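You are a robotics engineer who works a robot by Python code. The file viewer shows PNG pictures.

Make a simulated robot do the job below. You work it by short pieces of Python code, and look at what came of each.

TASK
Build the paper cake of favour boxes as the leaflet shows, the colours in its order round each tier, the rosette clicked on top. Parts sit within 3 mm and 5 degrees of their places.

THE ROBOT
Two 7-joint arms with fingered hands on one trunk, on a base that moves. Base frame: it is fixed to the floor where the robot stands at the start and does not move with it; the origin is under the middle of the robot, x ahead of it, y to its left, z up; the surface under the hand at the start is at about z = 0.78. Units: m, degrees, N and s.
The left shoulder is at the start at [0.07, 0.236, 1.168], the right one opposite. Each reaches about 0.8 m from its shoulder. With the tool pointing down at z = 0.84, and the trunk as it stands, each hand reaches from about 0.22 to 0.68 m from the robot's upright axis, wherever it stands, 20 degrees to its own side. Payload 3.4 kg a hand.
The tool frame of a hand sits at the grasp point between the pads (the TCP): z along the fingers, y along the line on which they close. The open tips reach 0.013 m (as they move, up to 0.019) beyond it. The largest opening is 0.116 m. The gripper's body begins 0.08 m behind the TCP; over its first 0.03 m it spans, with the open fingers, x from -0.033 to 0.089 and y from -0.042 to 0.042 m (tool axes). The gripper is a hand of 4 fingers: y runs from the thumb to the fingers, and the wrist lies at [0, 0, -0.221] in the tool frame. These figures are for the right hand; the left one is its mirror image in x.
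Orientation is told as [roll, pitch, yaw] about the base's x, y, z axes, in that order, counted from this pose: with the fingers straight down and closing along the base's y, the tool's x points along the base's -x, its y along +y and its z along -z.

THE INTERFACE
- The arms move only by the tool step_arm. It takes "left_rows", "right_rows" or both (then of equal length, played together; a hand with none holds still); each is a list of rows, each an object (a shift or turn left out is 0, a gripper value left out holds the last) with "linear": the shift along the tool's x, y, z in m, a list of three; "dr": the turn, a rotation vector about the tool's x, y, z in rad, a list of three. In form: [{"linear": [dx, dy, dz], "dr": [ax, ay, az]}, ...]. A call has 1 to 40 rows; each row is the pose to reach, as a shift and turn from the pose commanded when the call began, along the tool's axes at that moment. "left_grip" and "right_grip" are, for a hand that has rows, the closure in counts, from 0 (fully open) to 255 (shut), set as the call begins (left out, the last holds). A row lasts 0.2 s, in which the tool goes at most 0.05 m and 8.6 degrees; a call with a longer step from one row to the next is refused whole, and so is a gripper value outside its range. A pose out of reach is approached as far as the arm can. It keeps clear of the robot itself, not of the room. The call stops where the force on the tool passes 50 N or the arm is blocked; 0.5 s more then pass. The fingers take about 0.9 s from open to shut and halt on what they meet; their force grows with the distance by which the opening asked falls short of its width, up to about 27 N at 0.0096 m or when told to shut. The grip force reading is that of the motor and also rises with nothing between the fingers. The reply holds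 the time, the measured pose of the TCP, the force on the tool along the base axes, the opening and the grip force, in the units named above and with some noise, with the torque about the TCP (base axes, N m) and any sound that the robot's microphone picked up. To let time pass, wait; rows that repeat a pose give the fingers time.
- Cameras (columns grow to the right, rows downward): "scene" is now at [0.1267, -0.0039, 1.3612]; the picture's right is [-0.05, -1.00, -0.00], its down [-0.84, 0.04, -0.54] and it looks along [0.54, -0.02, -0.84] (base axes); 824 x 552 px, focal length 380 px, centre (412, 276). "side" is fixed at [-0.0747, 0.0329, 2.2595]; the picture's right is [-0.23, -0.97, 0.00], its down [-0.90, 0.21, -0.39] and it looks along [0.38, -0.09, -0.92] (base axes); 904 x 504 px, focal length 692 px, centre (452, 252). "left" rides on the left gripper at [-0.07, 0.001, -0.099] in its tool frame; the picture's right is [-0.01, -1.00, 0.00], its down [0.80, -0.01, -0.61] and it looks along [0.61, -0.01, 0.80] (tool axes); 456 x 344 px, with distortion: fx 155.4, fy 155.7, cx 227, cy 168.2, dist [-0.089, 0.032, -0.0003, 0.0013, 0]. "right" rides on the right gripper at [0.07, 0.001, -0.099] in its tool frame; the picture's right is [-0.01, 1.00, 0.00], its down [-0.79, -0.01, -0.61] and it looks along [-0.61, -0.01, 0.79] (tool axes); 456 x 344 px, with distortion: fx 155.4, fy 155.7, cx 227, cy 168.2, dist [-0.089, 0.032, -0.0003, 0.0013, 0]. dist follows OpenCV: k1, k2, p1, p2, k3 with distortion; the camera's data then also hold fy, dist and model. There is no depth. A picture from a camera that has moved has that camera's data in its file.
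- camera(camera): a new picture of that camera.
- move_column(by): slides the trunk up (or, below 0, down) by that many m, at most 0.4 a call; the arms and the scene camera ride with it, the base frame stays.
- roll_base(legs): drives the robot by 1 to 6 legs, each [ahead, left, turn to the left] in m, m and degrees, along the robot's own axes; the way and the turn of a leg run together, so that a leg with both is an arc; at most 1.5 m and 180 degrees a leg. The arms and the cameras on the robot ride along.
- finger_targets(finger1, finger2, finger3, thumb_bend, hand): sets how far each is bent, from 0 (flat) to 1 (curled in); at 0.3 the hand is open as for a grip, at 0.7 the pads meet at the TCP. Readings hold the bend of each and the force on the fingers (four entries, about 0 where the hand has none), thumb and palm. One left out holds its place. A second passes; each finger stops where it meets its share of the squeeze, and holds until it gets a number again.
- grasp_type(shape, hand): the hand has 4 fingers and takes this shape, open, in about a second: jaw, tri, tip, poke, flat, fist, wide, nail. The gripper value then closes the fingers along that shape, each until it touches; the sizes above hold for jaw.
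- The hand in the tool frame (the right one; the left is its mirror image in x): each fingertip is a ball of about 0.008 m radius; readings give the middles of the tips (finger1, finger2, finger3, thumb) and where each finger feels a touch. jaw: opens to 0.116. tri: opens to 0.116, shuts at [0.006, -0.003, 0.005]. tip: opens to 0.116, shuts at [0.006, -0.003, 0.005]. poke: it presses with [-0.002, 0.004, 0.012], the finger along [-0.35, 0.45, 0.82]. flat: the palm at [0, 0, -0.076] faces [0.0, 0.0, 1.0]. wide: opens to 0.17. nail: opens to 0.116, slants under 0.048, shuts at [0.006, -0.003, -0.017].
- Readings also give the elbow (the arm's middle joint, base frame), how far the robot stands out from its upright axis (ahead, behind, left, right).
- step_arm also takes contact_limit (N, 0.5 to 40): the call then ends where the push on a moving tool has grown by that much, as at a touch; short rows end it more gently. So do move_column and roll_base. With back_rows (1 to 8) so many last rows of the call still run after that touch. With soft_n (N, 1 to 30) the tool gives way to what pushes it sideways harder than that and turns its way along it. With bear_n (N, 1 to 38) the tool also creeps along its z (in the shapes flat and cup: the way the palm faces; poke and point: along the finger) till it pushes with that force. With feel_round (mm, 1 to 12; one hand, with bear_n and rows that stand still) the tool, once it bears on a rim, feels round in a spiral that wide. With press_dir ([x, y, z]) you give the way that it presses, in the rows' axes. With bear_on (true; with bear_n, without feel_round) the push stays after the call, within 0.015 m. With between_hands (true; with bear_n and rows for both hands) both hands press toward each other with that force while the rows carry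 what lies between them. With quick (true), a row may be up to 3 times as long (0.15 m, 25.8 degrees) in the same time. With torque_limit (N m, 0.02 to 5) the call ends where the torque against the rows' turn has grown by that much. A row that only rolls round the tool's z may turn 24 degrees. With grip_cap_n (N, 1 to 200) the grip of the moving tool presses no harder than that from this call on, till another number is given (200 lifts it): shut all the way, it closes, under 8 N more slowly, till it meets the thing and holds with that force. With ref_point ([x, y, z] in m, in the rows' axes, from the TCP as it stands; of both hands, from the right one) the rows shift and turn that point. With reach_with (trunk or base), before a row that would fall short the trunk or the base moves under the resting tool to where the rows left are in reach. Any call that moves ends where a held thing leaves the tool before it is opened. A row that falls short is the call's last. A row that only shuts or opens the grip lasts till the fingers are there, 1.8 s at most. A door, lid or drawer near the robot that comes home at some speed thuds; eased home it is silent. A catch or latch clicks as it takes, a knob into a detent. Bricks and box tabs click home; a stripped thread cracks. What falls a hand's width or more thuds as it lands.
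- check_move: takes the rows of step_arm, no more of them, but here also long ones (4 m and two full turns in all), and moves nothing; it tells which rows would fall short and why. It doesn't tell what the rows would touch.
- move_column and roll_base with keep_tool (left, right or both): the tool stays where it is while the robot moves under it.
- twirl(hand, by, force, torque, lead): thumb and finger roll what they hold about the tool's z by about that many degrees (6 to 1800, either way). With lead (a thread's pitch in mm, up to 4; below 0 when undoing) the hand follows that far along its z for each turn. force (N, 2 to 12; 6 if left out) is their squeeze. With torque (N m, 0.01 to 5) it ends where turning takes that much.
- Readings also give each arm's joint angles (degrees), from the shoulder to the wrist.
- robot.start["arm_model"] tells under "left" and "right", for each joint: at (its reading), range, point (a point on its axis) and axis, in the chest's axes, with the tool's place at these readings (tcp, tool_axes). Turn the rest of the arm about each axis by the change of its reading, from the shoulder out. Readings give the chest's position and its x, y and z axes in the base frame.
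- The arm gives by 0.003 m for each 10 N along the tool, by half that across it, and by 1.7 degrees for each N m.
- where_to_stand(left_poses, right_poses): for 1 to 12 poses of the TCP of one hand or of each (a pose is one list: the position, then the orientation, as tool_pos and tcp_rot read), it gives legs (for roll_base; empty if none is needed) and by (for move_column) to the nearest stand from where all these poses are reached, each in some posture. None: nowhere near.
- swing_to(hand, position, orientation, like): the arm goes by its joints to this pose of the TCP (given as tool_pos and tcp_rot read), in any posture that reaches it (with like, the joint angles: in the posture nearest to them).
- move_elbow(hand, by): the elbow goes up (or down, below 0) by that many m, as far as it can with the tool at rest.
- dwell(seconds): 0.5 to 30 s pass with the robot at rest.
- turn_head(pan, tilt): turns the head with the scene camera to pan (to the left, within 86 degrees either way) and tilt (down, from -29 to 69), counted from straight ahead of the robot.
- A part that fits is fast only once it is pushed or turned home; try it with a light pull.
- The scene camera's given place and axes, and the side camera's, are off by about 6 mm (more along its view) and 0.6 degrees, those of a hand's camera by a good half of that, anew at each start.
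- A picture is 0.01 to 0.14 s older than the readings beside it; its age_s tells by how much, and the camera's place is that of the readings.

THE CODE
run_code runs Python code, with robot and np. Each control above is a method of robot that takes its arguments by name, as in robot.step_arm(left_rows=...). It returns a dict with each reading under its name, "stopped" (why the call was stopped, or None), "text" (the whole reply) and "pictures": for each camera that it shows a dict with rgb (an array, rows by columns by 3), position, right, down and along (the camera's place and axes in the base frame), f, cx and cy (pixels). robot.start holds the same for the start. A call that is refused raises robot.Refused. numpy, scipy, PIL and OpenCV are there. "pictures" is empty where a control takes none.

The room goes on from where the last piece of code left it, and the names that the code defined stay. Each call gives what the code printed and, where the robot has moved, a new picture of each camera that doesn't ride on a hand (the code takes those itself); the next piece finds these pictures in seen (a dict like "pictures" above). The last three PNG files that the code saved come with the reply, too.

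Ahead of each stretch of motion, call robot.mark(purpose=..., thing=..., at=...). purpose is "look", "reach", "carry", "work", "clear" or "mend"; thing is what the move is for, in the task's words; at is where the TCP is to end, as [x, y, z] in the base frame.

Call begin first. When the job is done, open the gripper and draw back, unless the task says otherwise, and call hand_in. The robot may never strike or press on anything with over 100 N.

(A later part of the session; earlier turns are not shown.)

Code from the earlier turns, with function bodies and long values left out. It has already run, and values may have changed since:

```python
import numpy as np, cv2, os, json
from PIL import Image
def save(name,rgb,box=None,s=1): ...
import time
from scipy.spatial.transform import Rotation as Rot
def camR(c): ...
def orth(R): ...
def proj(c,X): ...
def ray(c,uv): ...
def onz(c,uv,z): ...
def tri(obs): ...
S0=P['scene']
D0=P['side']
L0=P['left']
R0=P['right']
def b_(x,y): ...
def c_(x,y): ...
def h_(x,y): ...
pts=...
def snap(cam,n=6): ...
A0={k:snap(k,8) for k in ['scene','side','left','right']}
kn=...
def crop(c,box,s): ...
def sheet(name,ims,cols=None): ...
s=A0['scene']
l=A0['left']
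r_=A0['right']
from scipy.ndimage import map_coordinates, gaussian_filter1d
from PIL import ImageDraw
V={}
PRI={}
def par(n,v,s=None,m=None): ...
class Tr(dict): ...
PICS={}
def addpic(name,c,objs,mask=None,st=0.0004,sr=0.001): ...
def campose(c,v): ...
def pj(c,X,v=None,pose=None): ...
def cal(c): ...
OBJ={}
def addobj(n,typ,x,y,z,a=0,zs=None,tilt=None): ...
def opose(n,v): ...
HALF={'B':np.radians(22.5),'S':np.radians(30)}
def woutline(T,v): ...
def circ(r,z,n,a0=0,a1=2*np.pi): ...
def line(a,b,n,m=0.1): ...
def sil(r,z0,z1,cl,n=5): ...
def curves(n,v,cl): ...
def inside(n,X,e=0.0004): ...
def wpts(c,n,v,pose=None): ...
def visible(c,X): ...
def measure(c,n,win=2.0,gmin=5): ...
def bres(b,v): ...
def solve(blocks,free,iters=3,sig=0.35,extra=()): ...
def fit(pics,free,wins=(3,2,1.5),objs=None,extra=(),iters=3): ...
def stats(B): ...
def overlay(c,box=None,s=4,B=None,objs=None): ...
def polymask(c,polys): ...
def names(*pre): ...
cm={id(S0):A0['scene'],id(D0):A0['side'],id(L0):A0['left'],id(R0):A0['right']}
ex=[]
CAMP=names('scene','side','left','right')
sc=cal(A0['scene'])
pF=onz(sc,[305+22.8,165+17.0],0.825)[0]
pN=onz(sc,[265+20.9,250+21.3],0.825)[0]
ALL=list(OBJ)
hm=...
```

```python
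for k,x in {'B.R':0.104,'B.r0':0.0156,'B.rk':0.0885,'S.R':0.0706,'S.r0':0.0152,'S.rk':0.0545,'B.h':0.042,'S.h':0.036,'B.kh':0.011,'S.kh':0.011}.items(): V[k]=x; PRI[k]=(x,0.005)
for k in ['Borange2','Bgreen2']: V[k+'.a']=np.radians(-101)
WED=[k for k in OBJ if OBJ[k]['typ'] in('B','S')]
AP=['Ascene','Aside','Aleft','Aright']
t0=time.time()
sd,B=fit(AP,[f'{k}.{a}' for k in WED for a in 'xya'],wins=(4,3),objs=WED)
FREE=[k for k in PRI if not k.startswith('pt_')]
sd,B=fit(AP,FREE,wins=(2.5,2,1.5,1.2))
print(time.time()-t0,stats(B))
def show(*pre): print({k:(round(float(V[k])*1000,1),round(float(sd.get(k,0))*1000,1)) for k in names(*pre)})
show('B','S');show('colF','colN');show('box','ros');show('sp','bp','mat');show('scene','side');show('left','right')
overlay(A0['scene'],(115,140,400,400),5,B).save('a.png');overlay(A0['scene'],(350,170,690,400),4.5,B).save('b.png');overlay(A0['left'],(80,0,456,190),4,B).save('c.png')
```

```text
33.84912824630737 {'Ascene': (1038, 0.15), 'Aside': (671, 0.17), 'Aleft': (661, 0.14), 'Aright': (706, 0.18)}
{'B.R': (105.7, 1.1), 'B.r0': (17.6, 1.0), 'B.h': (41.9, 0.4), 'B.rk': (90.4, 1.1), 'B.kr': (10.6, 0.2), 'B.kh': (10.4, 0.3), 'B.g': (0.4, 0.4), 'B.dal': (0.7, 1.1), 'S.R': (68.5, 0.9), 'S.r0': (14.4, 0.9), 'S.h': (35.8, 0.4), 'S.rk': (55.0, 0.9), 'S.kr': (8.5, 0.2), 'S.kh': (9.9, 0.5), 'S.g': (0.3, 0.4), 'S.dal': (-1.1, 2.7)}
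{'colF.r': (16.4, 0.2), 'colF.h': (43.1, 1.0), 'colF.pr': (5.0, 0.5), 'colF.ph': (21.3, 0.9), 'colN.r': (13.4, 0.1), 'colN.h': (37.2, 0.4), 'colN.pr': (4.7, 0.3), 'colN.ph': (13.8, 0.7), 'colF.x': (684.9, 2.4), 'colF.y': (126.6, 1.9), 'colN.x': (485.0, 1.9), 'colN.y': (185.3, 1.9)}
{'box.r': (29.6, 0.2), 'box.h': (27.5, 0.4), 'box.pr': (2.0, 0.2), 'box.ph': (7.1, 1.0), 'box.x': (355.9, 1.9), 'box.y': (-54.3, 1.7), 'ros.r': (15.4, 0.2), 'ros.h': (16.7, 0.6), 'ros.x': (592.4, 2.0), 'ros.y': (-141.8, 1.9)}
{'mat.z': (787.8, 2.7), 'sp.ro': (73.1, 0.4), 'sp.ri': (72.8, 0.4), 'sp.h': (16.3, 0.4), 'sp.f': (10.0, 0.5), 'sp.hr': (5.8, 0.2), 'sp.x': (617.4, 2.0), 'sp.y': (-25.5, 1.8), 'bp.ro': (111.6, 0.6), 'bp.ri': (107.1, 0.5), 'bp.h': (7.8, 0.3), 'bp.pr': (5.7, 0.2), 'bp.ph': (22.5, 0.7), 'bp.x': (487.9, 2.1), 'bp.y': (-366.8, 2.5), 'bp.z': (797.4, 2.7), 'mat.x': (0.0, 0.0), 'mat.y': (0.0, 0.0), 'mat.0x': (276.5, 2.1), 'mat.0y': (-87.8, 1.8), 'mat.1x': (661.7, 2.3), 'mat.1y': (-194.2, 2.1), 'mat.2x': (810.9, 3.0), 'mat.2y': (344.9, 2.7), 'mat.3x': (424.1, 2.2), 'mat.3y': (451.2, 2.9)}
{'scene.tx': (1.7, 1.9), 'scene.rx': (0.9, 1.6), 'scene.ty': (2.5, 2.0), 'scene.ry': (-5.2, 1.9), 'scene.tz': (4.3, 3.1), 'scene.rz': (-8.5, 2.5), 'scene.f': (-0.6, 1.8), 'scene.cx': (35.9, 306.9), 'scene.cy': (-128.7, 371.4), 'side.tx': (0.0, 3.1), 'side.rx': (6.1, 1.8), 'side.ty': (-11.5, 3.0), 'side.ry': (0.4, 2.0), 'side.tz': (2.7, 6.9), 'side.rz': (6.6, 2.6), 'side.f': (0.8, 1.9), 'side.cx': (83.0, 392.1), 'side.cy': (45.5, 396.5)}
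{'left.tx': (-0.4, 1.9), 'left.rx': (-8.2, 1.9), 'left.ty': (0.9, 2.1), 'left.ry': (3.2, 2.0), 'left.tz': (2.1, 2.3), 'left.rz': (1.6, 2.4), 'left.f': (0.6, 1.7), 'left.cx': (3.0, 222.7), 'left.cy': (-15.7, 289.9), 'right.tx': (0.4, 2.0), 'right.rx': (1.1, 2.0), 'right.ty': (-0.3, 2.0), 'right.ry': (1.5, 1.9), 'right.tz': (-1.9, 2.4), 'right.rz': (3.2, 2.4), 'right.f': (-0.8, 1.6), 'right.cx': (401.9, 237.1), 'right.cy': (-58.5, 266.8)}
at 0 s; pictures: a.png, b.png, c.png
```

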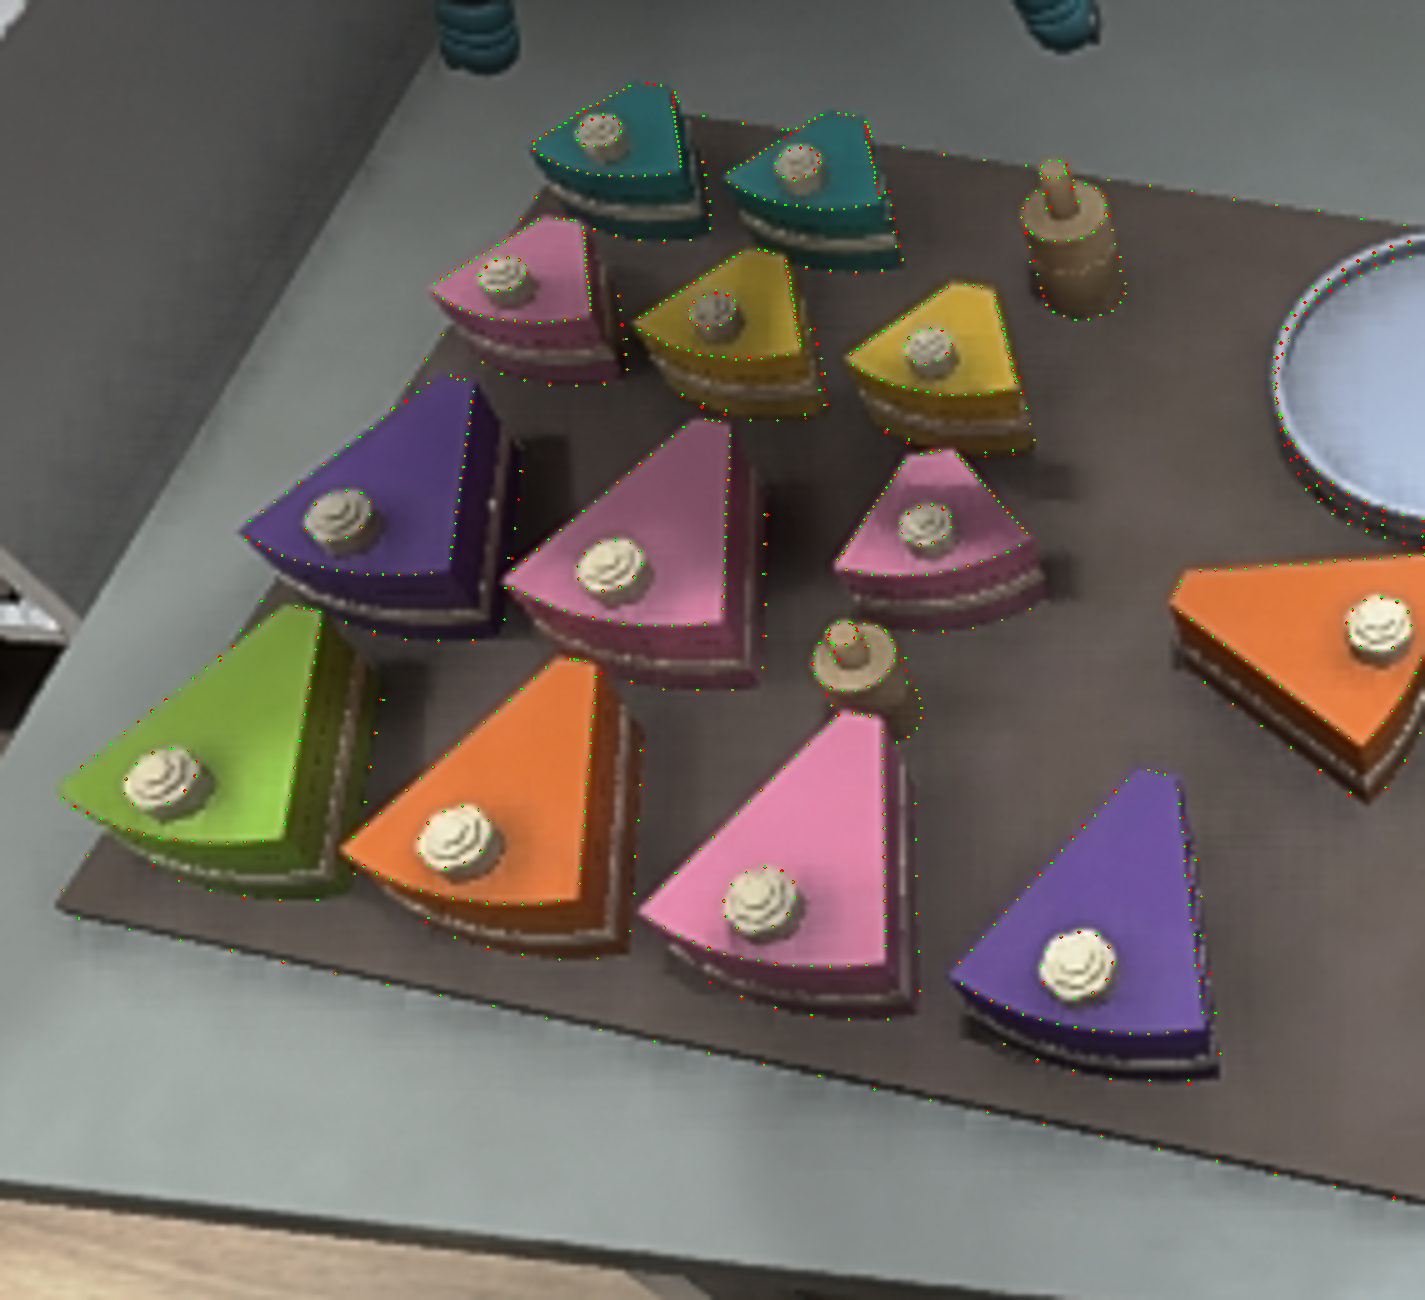

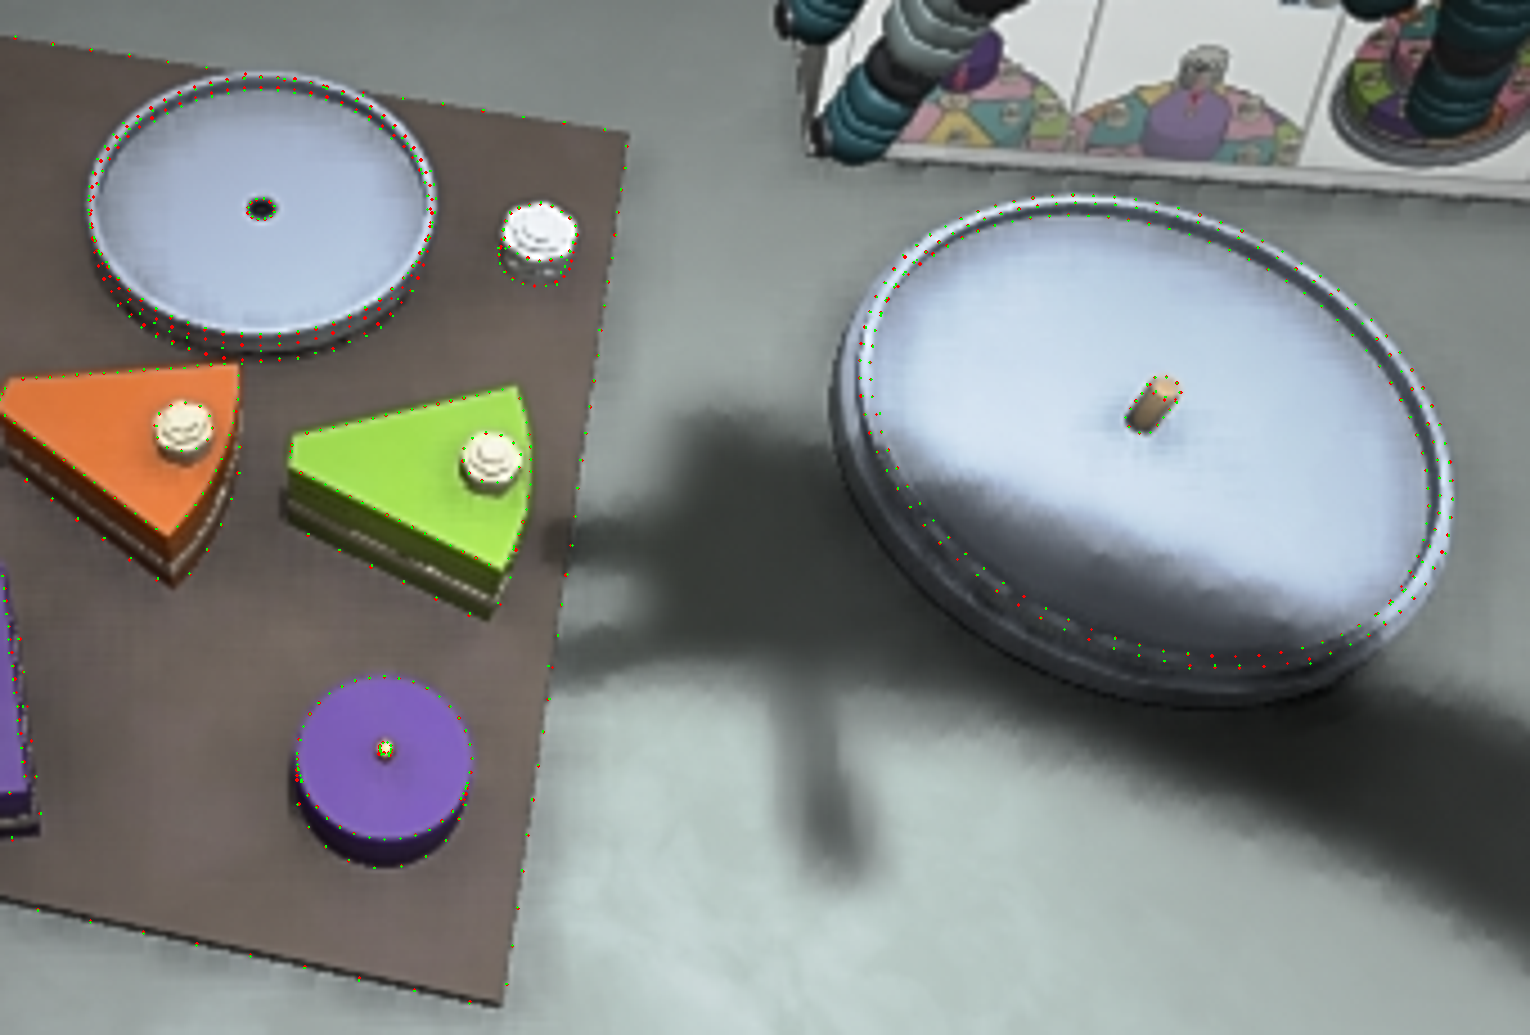

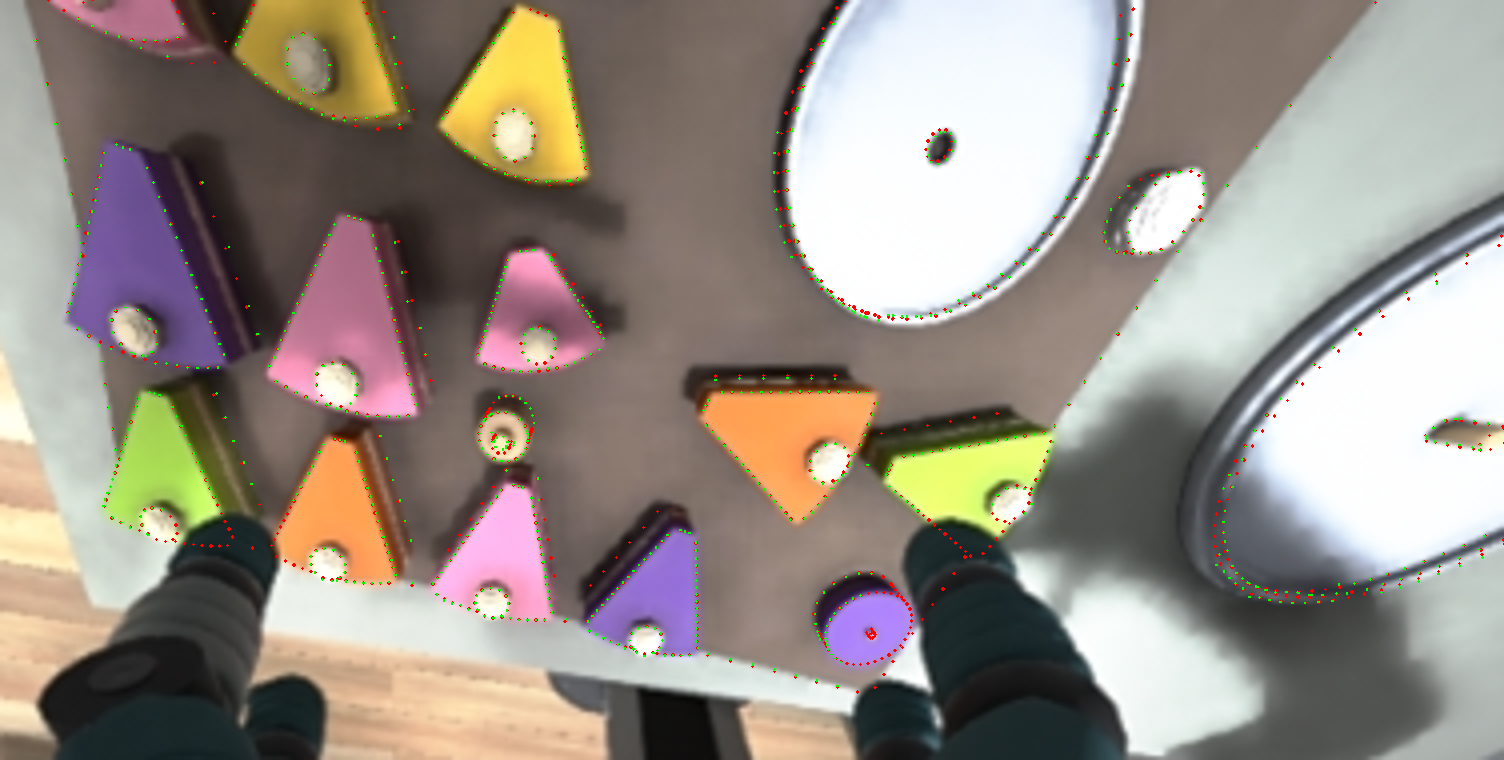

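```python
AM=robot.start['arm_model']
def fk(h,q):
    m=AM[h]; R=np.eye(3); t=np.zeros(3); pts_=[]
    for i in range(7):
        a=np.array(m['axis'][i]);a=a/np.linalg.norm(a);p=np.array(m['point'][i]); pts_.append(R@p+t)
        Ri=cv2.Rodrigues(a*np.radians(q[i]-m['at'][i]))[0]; t=R@(p-Ri@p)+t; R=R@Ri
    return R@np.array(m['tcp'])+t, R@orth(np.array(m['tool_axes']).T), np.array(pts_)
R0t=np.diag([-1.,1,-1])
def Rtool(rpy): return Rot.from_euler('xyz',rpy,degrees=True).as_matrix()@R0t
def rpyof(R): return Rot.from_matrix(R@R0t.T).as_euler('xyz',degrees=True)
def Rz(a): return Rot.from_euler('z',a,degrees=True).as_matrix()
print(fk('left',AM['left']['at'])[:2])
sc=cal(A0['scene']);sd_=cal(A0['side']);rc=cal(A0['right'])
print('leaflet',tri([(sc,np.array([515+218/4.5,15+60/4.5])),(sd_,np.array([495+90/6,55+138/6]))]),tri([(sc,np.array([515+1035/4.5,15+912/4.5])),(sd_,np.array([495+1117/6,55+782/6])),(rc,h_(208,393))]),tri([(sd_,np.array([495+1254/6,55+67/6])),(rc,h_(66,661))]),tri([(sd_,np.array([495+82/6,55+852/6])),(rc,h_(524,427))]))
C0=np.array([V['bp.x'],V['bp.y']])
tg=[(V[k+'.x'],V[k+'.y']) for k in OBJ if k not in('mat','bp')]+[tuple(C0+0.09*np.array([np.cos(a),np.sin(a)])) for a in np.radians(np.arange(0,360,15))]
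tg=np.array(tg)
e0=np.array([0.345,0.52]);en=np.array([np.cos(np.radians(-9.7)),np.sin(np.radians(-9.7))])
for hd in [-10,-20,-30,-40,-50]:
  for gap in [0.2,0.16]:
    best=[]
    for y in np.arange(-0.4,0.1,0.005):
        x=e0[0]+(-gap-(y-e0[1])*en[1])/en[0]
        S=np.array([x,y])+Rz(hd)[:2,:2]@[0.0665,0.2366]; d=np.linalg.norm(tg-S,axis=1); best.append((d.max(),d.min(),x,y,*S))
    print(hd,gap,np.array(min(best)))
poses=[[V['Steal2.x'],V['Steal2.y'],0.86,0,0,0],[V['Bgreen1.x'],V['Bgreen1.y'],0.86,0,0,0],[V['Bpurple2.x'],V['Bpurple2.y'],0.86,0,0,0],[C0[0]+0.05,C0[1]-0.075,0.86,0,0,-30],[C0[0]-0.02,C0[1]-0.09,0.86,0,0,-30],[V['Bpurple1.x'],V['Bpurple1.y'],0.84,0,0,0],[V['box.x'],V['box.y'],0.81,0,0,0]]
print(robot.where_to_stand(left_poses=poses)['text'])
```

```text
(array([ 0.5089,  0.1377, -0.0931]), array([[-1.    , -0.0002,  0.0048],
       [-0.0002,  1.    , -0.0005],
       [-0.0048, -0.0005, -1.    ]]))
leaflet (array([ 0.7976, -0.2955,  1.0438]), [array([-0.1, -0. ]), array([0.1, 0. ])]) (array([ 0.5855, -0.6852,  0.7894]), [array([ 0.2, -0.5]), array([-0.1, -0.3]), array([ 0. , -0.5])]) (array([ 0.736 , -0.7107,  1.0426]), [array([0.1, 0.1]), array([0.2, 0.1])]) (array([ 0.6481, -0.2746,  0.785 ]), [array([ 0.3, -0.1]), array([ 0.2, -0.1])])
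-10 0.2 [ 0.6528  0.23    0.0276 -0.15    0.1341  0.0715]
-10 0.16 [ 0.6211  0.1933  0.0664 -0.16    0.173   0.0615]
-20 0.2 [ 0.6198  0.194   0.0293 -0.14    0.1727  0.0596]
-20 0.16 [ 0.5896  0.1592  0.0682 -0.15    0.2116  0.0496]
-30 0.2 [ 0.593   0.1614  0.0327 -0.12    0.2086  0.0517]
-30 0.16 [ 0.564   0.1324  0.0707 -0.135   0.2466  0.0367]
-40 0.2 [ 0.5694  0.1352  0.037  -0.095   0.24    0.0435]
-40 0.16 [ 0.5411  0.1113  0.075  -0.11    0.278   0.0285]
-50 0.2 [ 0.55    0.1161  0.0421 -0.065   0.2661  0.0361]
-50 0.16 [ 0.5232  0.0945  0.081  -0.075   0.305   0.0261]
legs: None
by: None
at 0 s; pictures: scene, side
```

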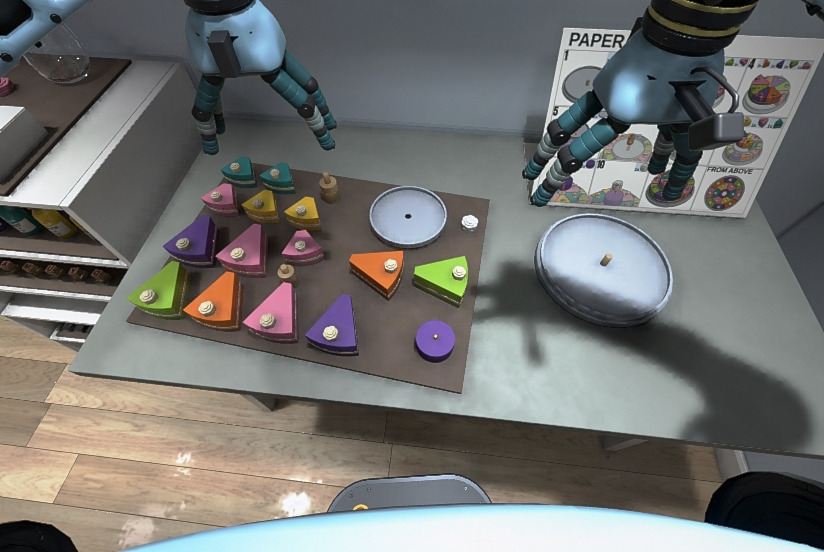

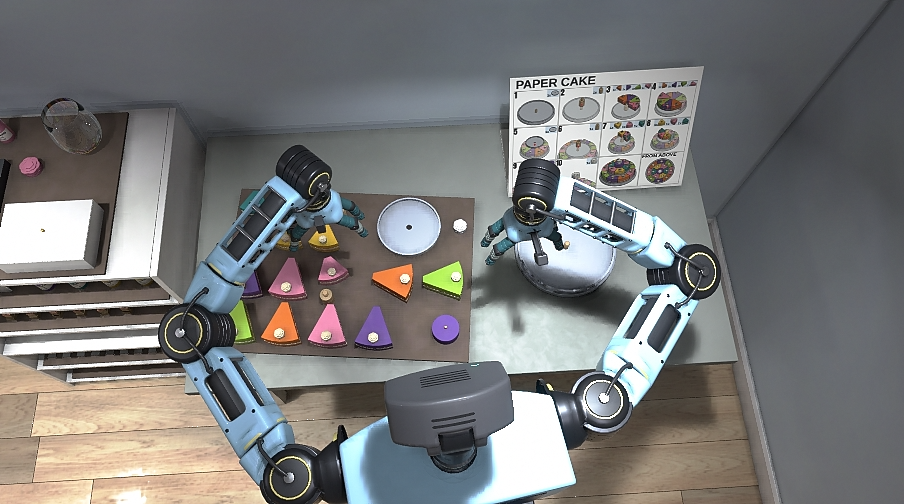

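```python
LAST={}
def brief(r,h='left'):
    LAST.update({k:v for k,v in r.items() if k not in('pictures','text')})
    ks=['t','stopped',h+'_tool_pos',h+'_tcp_rot',h+'_ft_force',h+'_torque',h+'_width',h+'_finger_force',h+'_finger forces',h+'_fingertips',h+'_joint angles']
    print({k.replace(h+'_',''):r.get(k) for k in ks})
    ex={k:v for k,v in r.items() if not k.startswith(('left_','right_')) and k not in('pictures','text','t','stopped','trunk travel left (down, up)','robot x, y, heading','stands out','chest position','chest axes','head pan, tilt')}
    if ex: print('   ',ex)
robot.mark(purpose='reach',thing='thick column for the lower tier',at=[0.685,0.127,0.90])
r=robot.roll_base(legs=[[0.077,-0.205,-25]],keep_tool='left')
print(r['text']); brief(r)
```

```text
t: 5.3
left_tool_pos: [0.5162, 0.1363, 1.0725]
left_tcp_rot: [0.0, 0.1, -0.3]
left_ft_force: [0.2, -0.3, 0.1]
left_torque: [0.01, 0.03, 0.02]
left_width: 0.1157
left_finger_force: 0.1
left_shape: jaw
left_bend: [0.3, 0.3, 0.3, 0.3]
left_finger forces: [0.0, 0.0, 0.0, 0.0, 0.1, 0.0]
left_fingertips: [[-0.0184, 0.0661, 0.0047], [0.0195, 0.0653, 0.0048], [0.0187, -0.0668, 0.0047], [-0.0193, -0.0659, 0.0059]]
left_joint angles: [91.5, 108.5, -68.0, 108.9, -82.4, 112.2, -63.3]
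left_elbow: [0.25, 0.2388, 1.1776]
right_tool_pos: [0.3034, -0.577, 1.088]
right_tcp_rot: [0.1, 0.1, -25.2]
right_ft_force: [0.5, 0.4, 0.3]
right_torque: [0.03, 0.02, 0.02]
right_width: 0.1158
right_finger_force: 0.0
right_shape: jaw
right_bend: [0.3, 0.3, 0.3, 0.3]
right_finger forces: [0.0, 0.1, 0.1, 0.0, 0.0, 0.1]
right_fingertips: [[0.0189, 0.0661, 0.0047], [-0.019, 0.0666, 0.0049], [-0.0186, -0.0656, 0.005], [0.0189, -0.0662, 0.0049]]
right_joint angles: [88.0, 53.9, -60.8, 114.9, -78.7, 115.4, 153.2]
right_elbow: [0.0711, -0.7248, 1.174]
trunk travel left (down, up): [-0.673, 0.267]
robot x, y, heading: [0.0323, -0.216, -25.0]
stands out: [0.449, 0.263, 0.604, 0.515]
chest position: [0.0332, -0.2157, 1.1656]
chest axes: [[0.9055, -0.4244, -0.0019], [0.4244, 0.9055, -0.0008], [0.002, -0.0001, 1.0]]
head pan, tilt: [-2.7, 57.3]
{'t': 5.3, 'stopped': None, 'tool_pos': [0.5162, 0.1363, 1.0725], 'tcp_rot': [0.0, 0.1, -0.3], 'ft_force': [0.2, -0.3, 0.1], 'torque': [0.01, 0.03, 0.02], 'width': 0.1157, 'finger_force': 0.1, 'finger forces': [0.0, 0.0, 0.0, 0.0, 0.1, 0.0], 'fingertips': [[-0.0184, 0.0661, 0.0047], [0.0195, 0.0653, 0.0048], [0.0187, -0.0668, 0.0047], [-0.0193, -0.0659, 0.0059]], 'joint angles': [91.5, 108.5, -68.0, 108.9, -82.4, 112.2, -63.3]}
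at 5 s; pictures: scene, side
```

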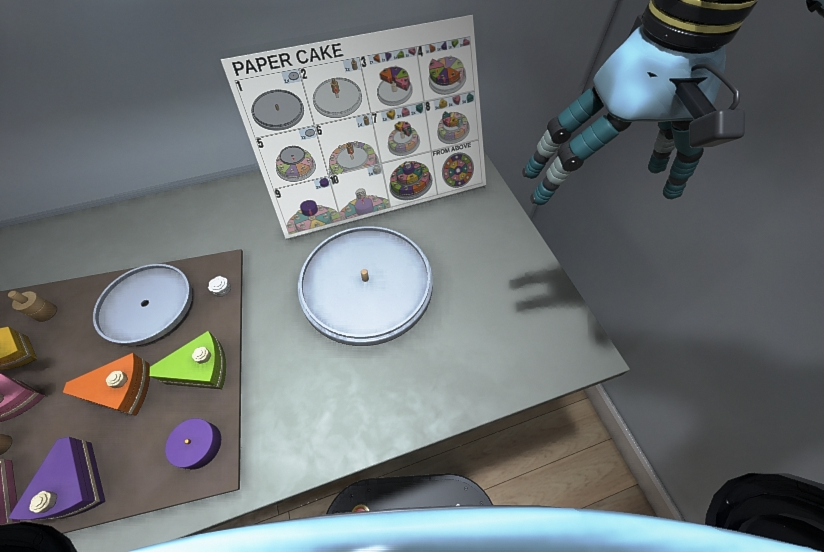

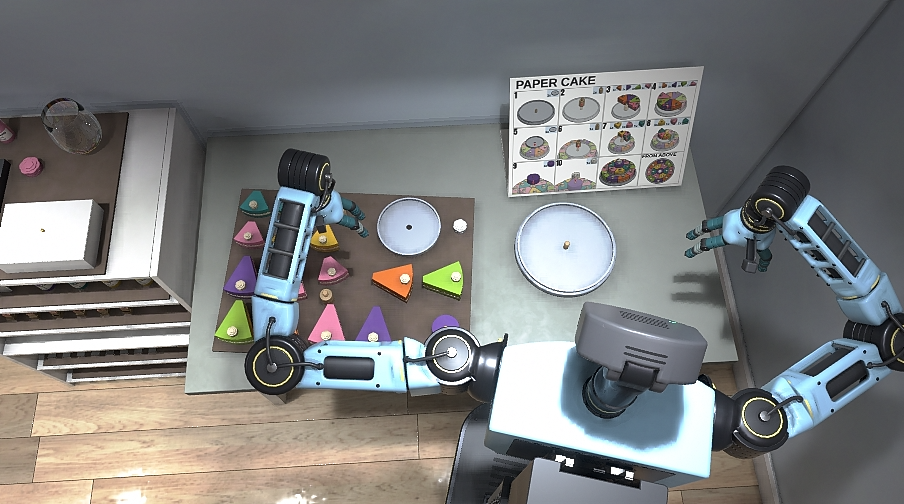

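```python
B1={k:snap(k,8) for k in ['scene','side','right']}
for k,c in B1.items(): addpic('B'+k,c,ALL,st=0.001,sr=0.002)
s=B1['scene'];d=B1['side']
def rect(c,q,W=1640,H=1190):
    M=cv2.getPerspectiveTransform(np.float32(q)-0.5,np.float32([[0,0],[W,0],[W,H],[0,H]]))
    return np.clip(cv2.warpPerspective(c['img'],M,(W,H),flags=cv2.INTER_LANCZOS4),0,255)
LF=rect(s,[(221,59),(473.5,15),(486,186),(286,238.5)])
LF=np.clip(LF*1.35,0,255).astype(np.uint8)
Image.fromarray(LF).save('a.png')
```

```text
at 5 s; pictures: a.png
```

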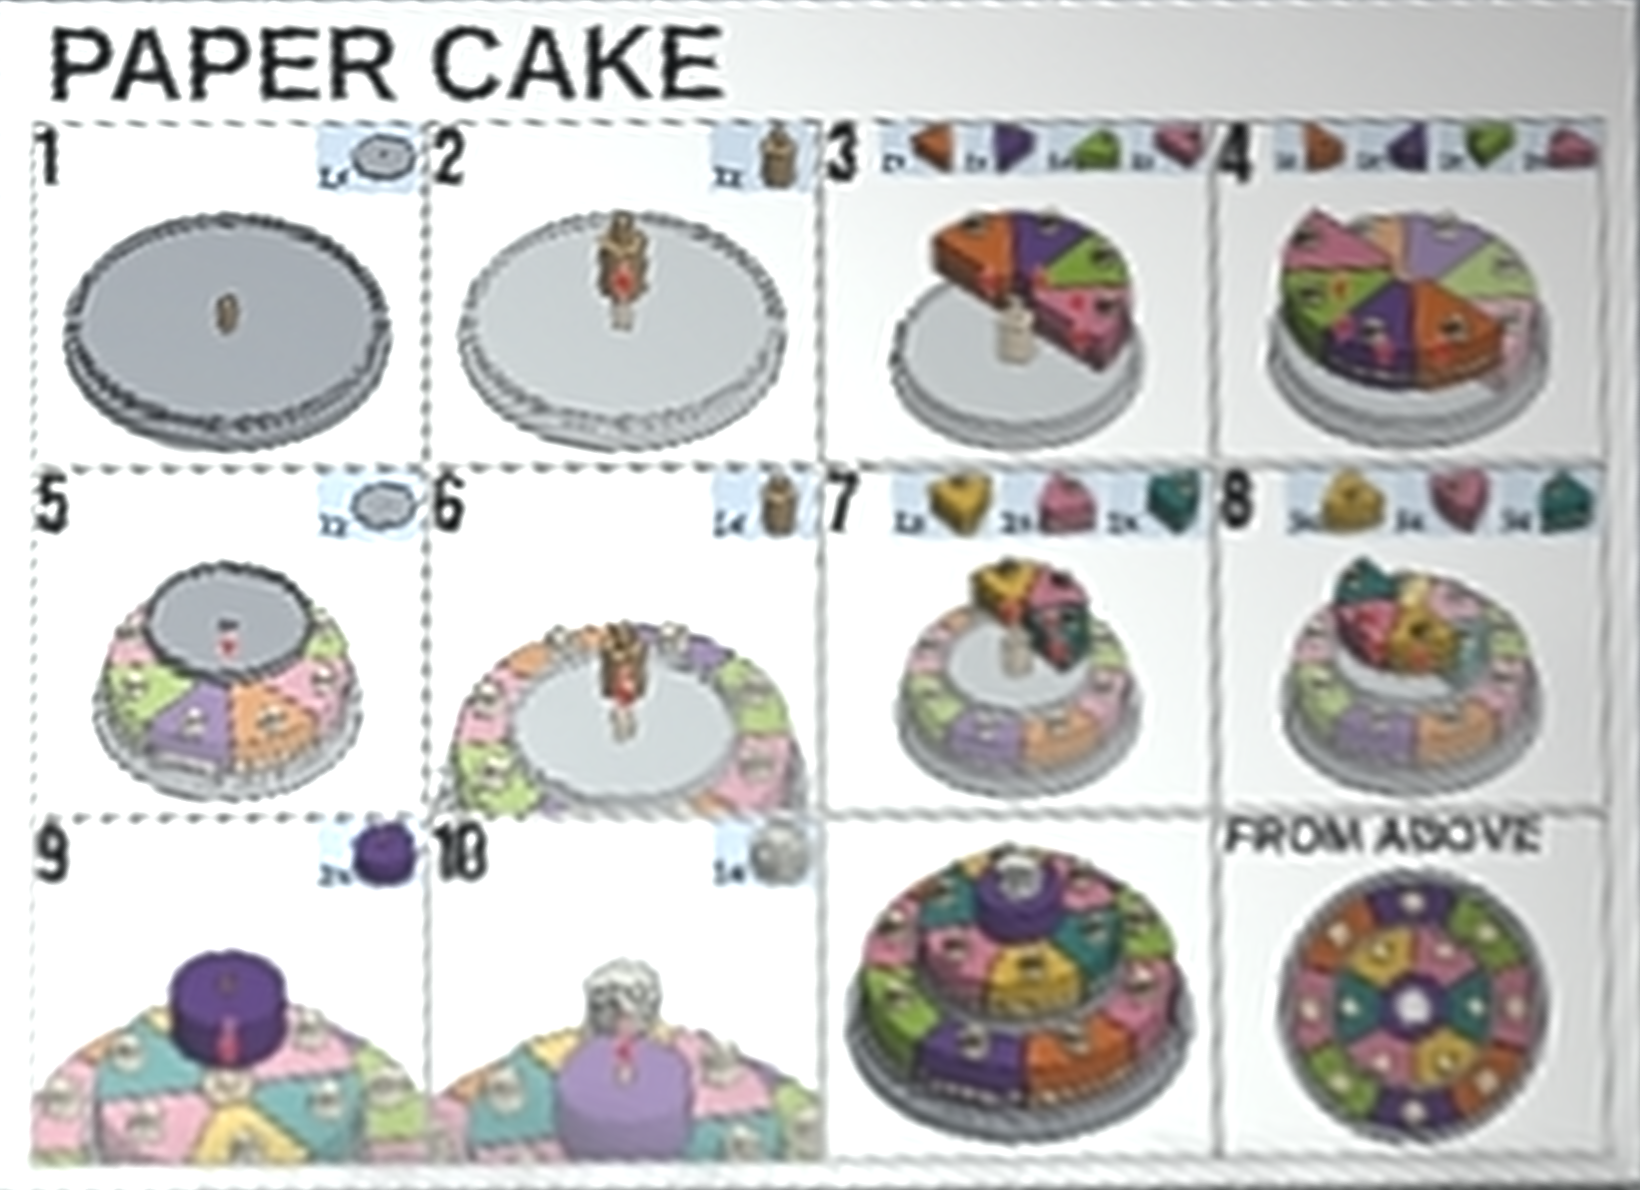

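```python
def cur(h='left'): return np.array(LAST[h+'_tool_pos'],float),Rtool(LAST[h+'_tcp_rot'])
def curyaw(h='left'): return LAST[h+'_tcp_rot'][2]
def keep(r): LAST.update({k:v for k,v in r.items() if k not in('pictures','text')}); return r
def rounded(W,rad):
    W=[np.array(w,float) for w in W]; out=[W[0]]
    for i in range(1,len(W)-1):
        a,b,c=W[i-1],W[i],W[i+1]; la=np.linalg.norm(b-a);lc=np.linalg.norm(c-b)
        if la<1e-6 or lc<1e-6: continue
        ra=min(rad,la*(0.5 if i>1 else 0.95));rc=min(rad,lc*(0.5 if i<len(W)-2 else 0.95))
        p=b+(a-b)/la*ra;q=b+(c-b)/lc*rc
        for t in np.linspace(0,1,12): out.append((1-t)**2*p+2*t*(1-t)*b+t*t*q)
    out.append(W[-1]); out=np.array(out)
    s=np.concatenate([[0],np.cumsum(np.linalg.norm(np.diff(out,axis=0),axis=1))]); return out,s
def plan(way,dyaw=0.,Rend=None,h='left',step=0.04,rad=0.04,turn=(0,1),nmin=2,astep=8.0):
    # way: base frame waypoints after the present place; dyaw: turn about base z (signed, deg); turn: share of the path in which it turns
    p0,R0_=cur(h); C,s=rounded([p0]+list(way),rad); L=s[-1]
    if Rend is None: Rend=Rtool([0,0,curyaw(h)+dyaw])
    res=Rot.from_matrix(Rend@(Rz(dyaw)@R0_).T).as_rotvec()
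    u=np.linspace(0,1,600); f=np.clip((u-turn[0])/(turn[1]-turn[0]),0,1); f=0.5*f+0.5*(3*f*f-2*f**3)
    ang=abs(dyaw)+np.degrees(np.linalg.norm(res))
    dt=np.maximum(np.diff(u)*L/step,np.diff(f)*ang/astep)+1e-9; T=np.concatenate([[0],np.cumsum(dt)])
    n=max(nmin,int(np.ceil(T[-1]+1.6))) if T[-1]>1.0 else max(nmin,2)
    k=np.arange(n)+0.5; w=np.minimum(1,np.minimum(k,n-k)/1.7); tt=np.cumsum(w)/w.sum()*T[-1]
    uu=np.interp(tt,T,u); ff=np.interp(tt,T,f); rows=[];poses=[]
    for a,b in zip(uu,ff):
        p=np.array([np.interp(a*L,s,C[:,j]) for j in range(3)]); R=Rot.from_rotvec(res*b).as_matrix()@Rz(dyaw*b)@R0_
        rows.append({'linear':[float(x) for x in R0_.T@(p-p0)],'dr':[float(x) for x in Rot.from_matrix(R0_.T@R).as_rotvec()]}); poses.append((p,R))
    return rows
def go(way,dyaw=0.,grip=None,h='left',Rend=None,step=0.04,rad=0.04,turn=(0,1),nmin=2,hold=0,check=True,quiet=False,**kw):
    rows=plan(way,dyaw,Rend,h,step,rad,turn,nmin); rows+= [rows[-1]]*hold
    if check:
        ck=robot.check_move(**{h+'_rows':rows}); LASTCK[:]=[ck]
        if not okcheck(ck): print('CHECK',ck['text']); raise RuntimeError('rows fall short')
    a={h+'_rows':rows}
    if grip is not None: a[h+'_grip']=int(grip)
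    r=robot.step_arm(**a,**kw); keep(r)
    if not quiet: brief(r,h)
    return r
LASTCK=[]
def cnt(w): return int(round(255*(1-w/0.116)))
rows=plan([[V['colF.x']-0.02,V['colF.y'],0.95],[V['colF.x'],V['colF.y'],0.885]],dyaw=30)
ck=robot.check_move(left_rows=rows); print(len(rows),{k:v for k,v in ck.items() if k!='pictures'})
B1['scene']['mask']=polymask(B1['scene'],[[(0,515),(80,530),(80,552),(0,552)]])
B1['side']['mask']=polymask(B1['side'],[[(240,400),(250,290),(275,145),(335,150),(372,205),(368,242),(315,226),(305,290),(298,340),(420,338),(450,322),(510,335),(510,400)]])
B1['right']['mask']=polymask(B1['right'],hm)
V['sp.ro']=0.0745;V['sp.ri']=0.0705;PRI['sp.ro']=(0.0745,0.002);PRI['sp.ri']=(0.0705,0.001)
BP=['Bscene','Bside','Bright']
sd,B=fit(BP,[k for k in V if k.startswith(('Bscene.p','Bright.p'))],wins=(3,2))
FREE=[k for k in PRI if not k.startswith('pt_')]
sd,B=fit(AP+BP,FREE,wins=(1.5,1.2));print(stats(B))
show('B','S');show('colF','colN');show('box','ros');show('sp','bp','mat');show('scene','side');show('left','right');show('Bscene','Bright')
overlay(B1['scene'],(0,215,450,530),3.5,B).save('b.png')
```

```text
9 {'stopped': None, 'text': 'every row is in reach\nleft fingertips at the last pose, as now bent (base frame): [[0.667, 0.193, 0.88], [0.634, 0.174, 0.88], [0.699, 0.06, 0.88], [0.732, 0.078, 0.88]]', 'every row is in reach': '', 'left fingertips at the last pose, as now bent (base frame)': [[0.667, 0.193, 0.88], [0.634, 0.174, 0.88], [0.699, 0.06, 0.88], [0.732, 0.078, 0.88]]}
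{'Ascene': (1038, 0.14), 'Aside': (667, 0.12), 'Aleft': (641, 0.14), 'Aright': (700, 0.18), 'Bscene': (532, 0.14), 'Bside': (718, 0.13), 'Bright': (106, 0.39)}
{'B.R': (105.4, 1.0), 'B.r0': (17.4, 1.0), 'B.h': (41.5, 0.2), 'B.rk': (90.1, 1.0), 'B.kr': (10.6, 0.1), 'B.kh': (10.4, 0.3), 'B.g': (0.4, 0.4), 'B.dal': (1.0, 0.9), 'S.R': (68.3, 0.8), 'S.r0': (14.4, 0.8), 'S.h': (35.5, 0.2), 'S.rk': (54.9, 0.9), 'S.kr': (8.5, 0.2), 'S.kh': (9.9, 0.5), 'S.g': (0.4, 0.4), 'S.dal': (-0.0, 2.3)}
{'colF.r': (16.5, 0.1), 'colF.h': (42.6, 0.4), 'colF.pr': (5.3, 0.3), 'colF.ph': (21.6, 0.5), 'colN.r': (13.4, 0.1), 'colN.h': (36.8, 0.3), 'colN.pr': (4.3, 0.3), 'colN.ph': (13.3, 0.7), 'colF.x': (684.9, 2.2), 'colF.y': (126.5, 1.9), 'colN.x': (485.4, 1.8), 'colN.y': (185.2, 1.7)}
{'box.r': (29.6, 0.1), 'box.h': (27.2, 0.3), 'box.pr': (1.9, 0.2), 'box.ph': (6.9, 0.7), 'box.x': (356.4, 1.6), 'box.y': (-54.2, 1.4), 'ros.r': (15.5, 0.1), 'ros.h': (16.3, 0.4), 'ros.x': (592.7, 1.9), 'ros.y': (-141.3, 1.7)}
{'mat.z': (788.5, 2.3), 'sp.ro': (73.5, 0.2), 'sp.ri': (69.9, 0.2), 'sp.h': (19.4, 0.2), 'sp.f': (11.5, 0.3), 'sp.hr': (5.9, 0.1), 'sp.x': (616.5, 2.0), 'sp.y': (-25.6, 1.7), 'bp.ro': (111.4, 0.3), 'bp.ri': (107.1, 0.3), 'bp.h': (8.1, 0.2), 'bp.pr': (5.8, 0.1), 'bp.ph': (23.2, 0.5), 'bp.x': (488.9, 1.8), 'bp.y': (-366.9, 1.7), 'bp.z': (796.7, 2.3), 'mat.x': (0.0, 0.0), 'mat.y': (0.0, 0.0), 'mat.0x': (277.1, 1.5), 'mat.0y': (-87.5, 1.4), 'mat.1x': (662.3, 2.1), 'mat.1y': (-193.6, 1.8), 'mat.2x': (810.0, 2.6), 'mat.2y': (344.5, 2.3), 'mat.3x': (424.4, 2.0), 'mat.3y': (450.8, 2.1)}
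{'scene.tx': (1.9, 1.4), 'scene.rx': (2.5, 1.4), 'scene.ty': (1.2, 1.7), 'scene.ry': (-5.0, 1.5), 'scene.tz': (3.7, 2.2), 'scene.rz': (-8.1, 1.9), 'scene.f': (1.2, 1.4), 'scene.cx': (226.0, 254.1), 'scene.cy': (111.2, 342.0), 'side.tx': (-1.9, 2.2), 'side.rx': (1.9, 1.4), 'side.ty': (-5.8, 2.4), 'side.ry': (-0.5, 1.4), 'side.tz': (4.2, 4.3), 'side.rz': (6.6, 1.9), 'side.f': (0.1, 1.9), 'side.cx': (8.2, 383.7), 'side.cy': (-32.6, 392.9)}
{'left.tx': (-0.1, 1.8), 'left.rx': (-5.0, 1.9), 'left.ty': (0.1, 2.0), 'left.ry': (3.3, 1.6), 'left.tz': (1.8, 2.2), 'left.rz': (2.5, 1.8), 'left.f': (-0.3, 1.6), 'left.cx': (46.4, 199.4), 'left.cy': (264.2, 274.1), 'right.tx': (0.1, 1.5), 'right.rx': (0.9, 1.9), 'right.ty': (0.3, 1.8), 'right.ry': (1.1, 1.5), 'right.tz': (-1.8, 2.1), 'right.rz': (3.9, 1.8), 'right.f': (0.2, 1.5), 'right.cx': (184.2, 226.7), 'right.cy': (-91.5, 255.5)}
{'Bscene.ptx': (0.4, 0.7), 'Bscene.prx': (-0.2, 1.0), 'Bscene.pty': (0.9, 0.8), 'Bscene.pry': (-0.6, 1.0), 'Bscene.ptz': (-0.0, 0.5), 'Bscene.prz': (0.1, 0.9), 'Bright.ptx': (-0.5, 0.8), 'Bright.prx': (1.0, 1.5), 'Bright.pty': (-1.2, 0.8), 'Bright.pry': (-0.9, 1.5), 'Bright.ptz': (-0.4, 0.8), 'Bright.prz': (0.6, 1.3)}
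at 5 s; pictures: scene, side, b.png
```

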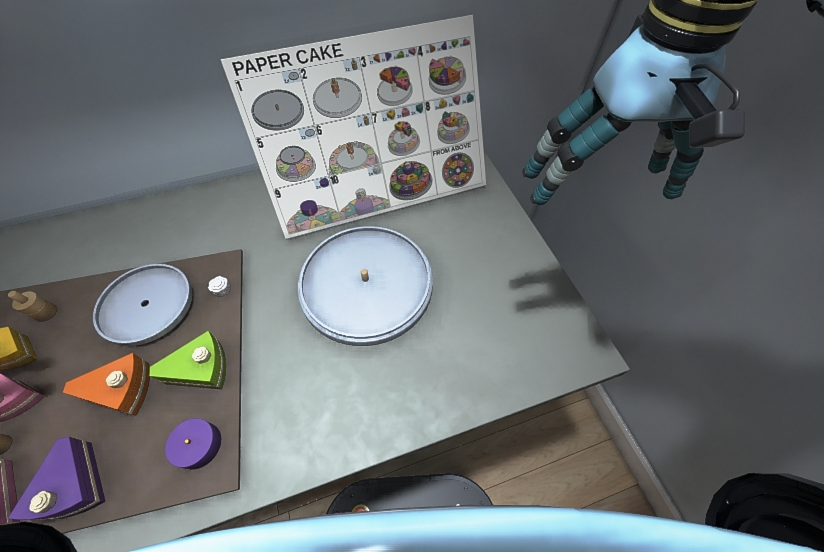

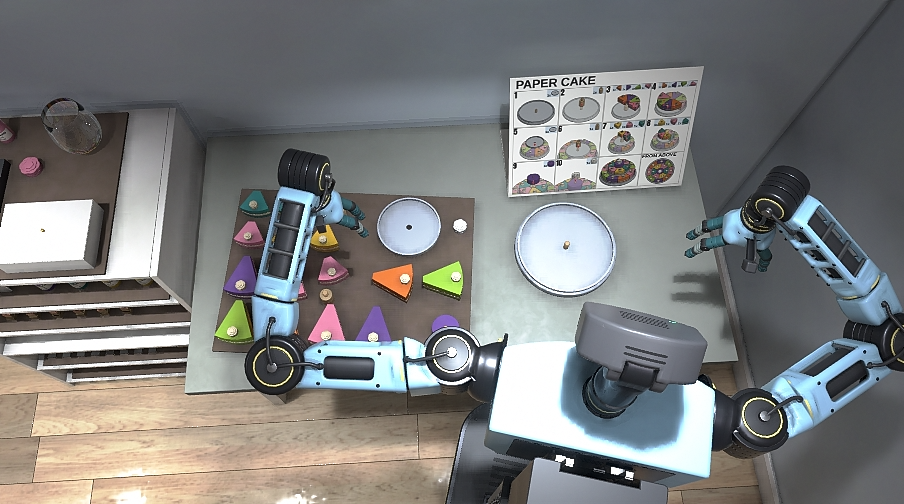

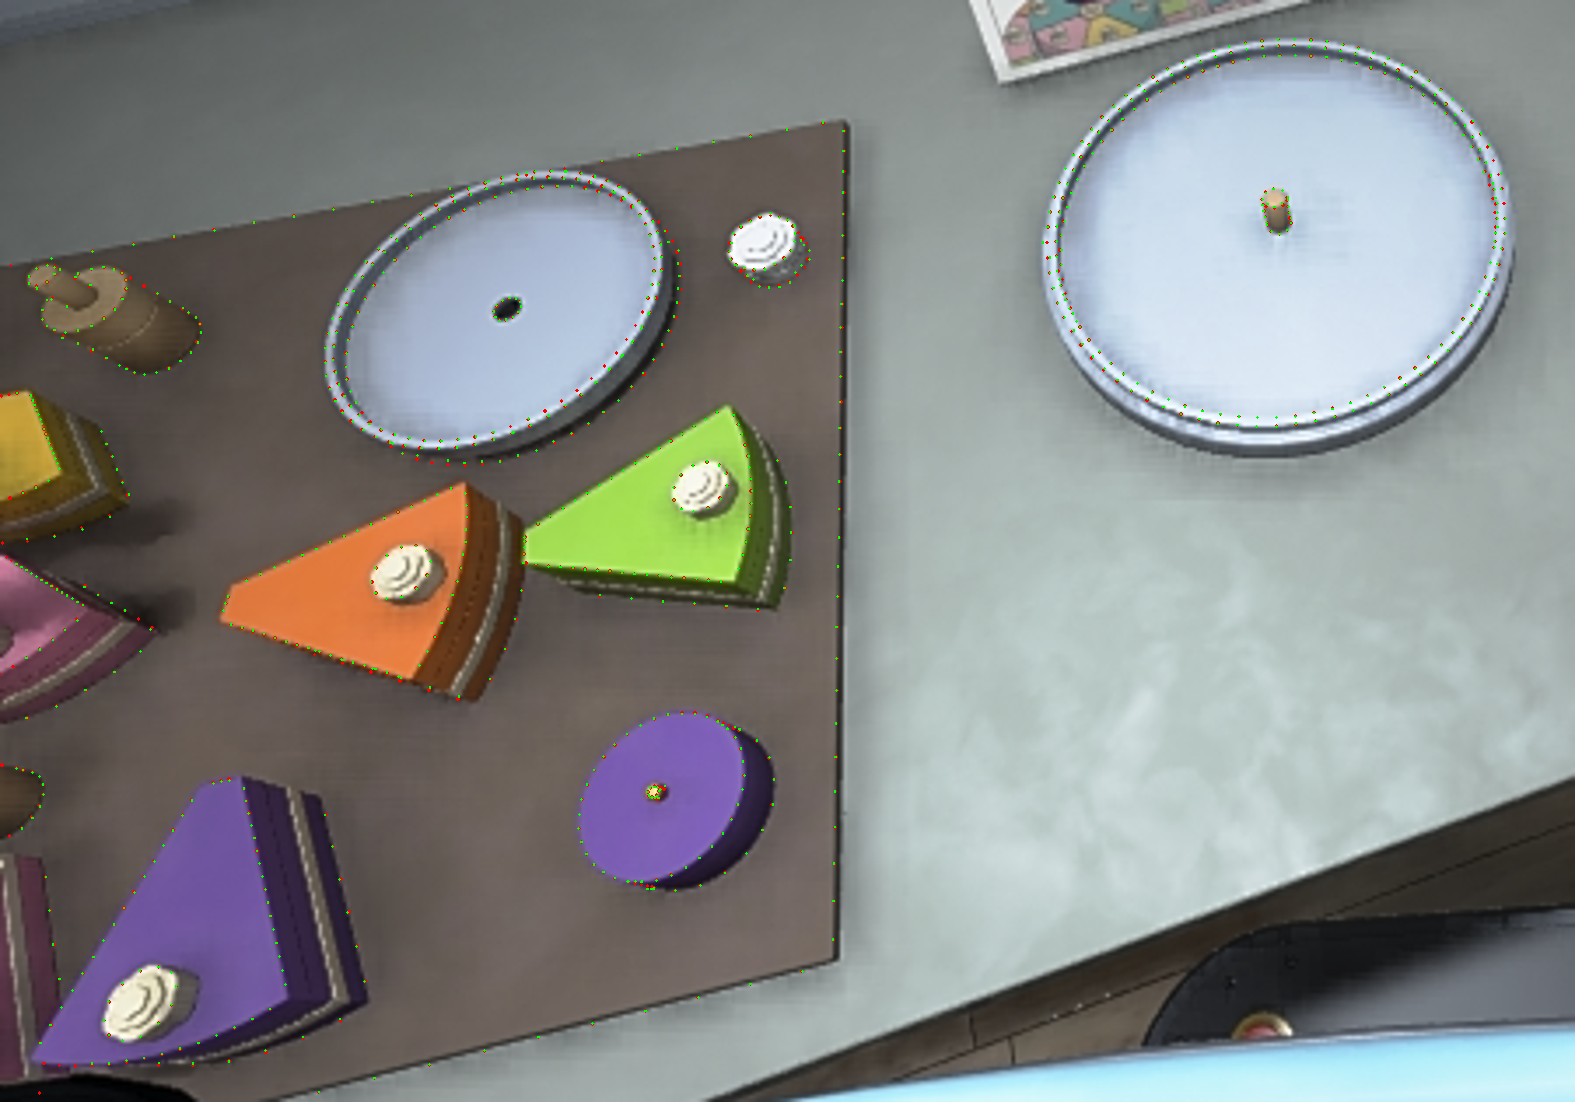

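```python
def okcheck(ck): return 'every row is in reach' in ck['text']
robot.mark(purpose='reach',thing='thick column for the lower tier',at=[V['colF.x'],V['colF.y'],0.826])
r=go([[V['colF.x']-0.01,V['colF.y'],0.95],[V['colF.x'],V['colF.y'],0.88]],dyaw=30,grip=cnt(0.046),rad=0.06)
c=snap('left',10); print({k:c[k] for k in('position','right','down','along','age_s')})
addpic('C1',c,ALL)
overlay(c,None,3).save('a.png')
```

```text
{'t': 8.4, 'stopped': None, 'tool_pos': [0.6839, 0.1265, 0.8796], 'tcp_rot': [-0.1, 0.2, 29.7], 'ft_force': [0.5, 0.1, 1.2], 'torque': [0.0, 0.05, 0.01], 'width': 0.0461, 'finger_force': 0.0, 'finger forces': [0.0, 0.0, 0.1, 0.0, 0.1, 0.0], 'fingertips': [[-0.0191, 0.0311, 0.0047], [0.0192, 0.0314, 0.0048], [0.0191, -0.031, 0.0051], [-0.0191, -0.0304, 0.0041]], 'joint angles': [68.6, 77.0, -74.5, 65.7, -92.0, 83.0, -47.1]}
    {"left joints allow a turn about the tool's z of": [120.0, -210.0]}
{'position': array([0.7442, 0.1629, 0.9792]), 'right': array([ 0.5022, -0.8647,  0.0019]), 'down': array([-0.6868, -0.3976,  0.6085]), 'along': array([-0.5253, -0.307 , -0.7936]), 'age_s': 0.038}
at 8 s; pictures: scene, side, a.png
```

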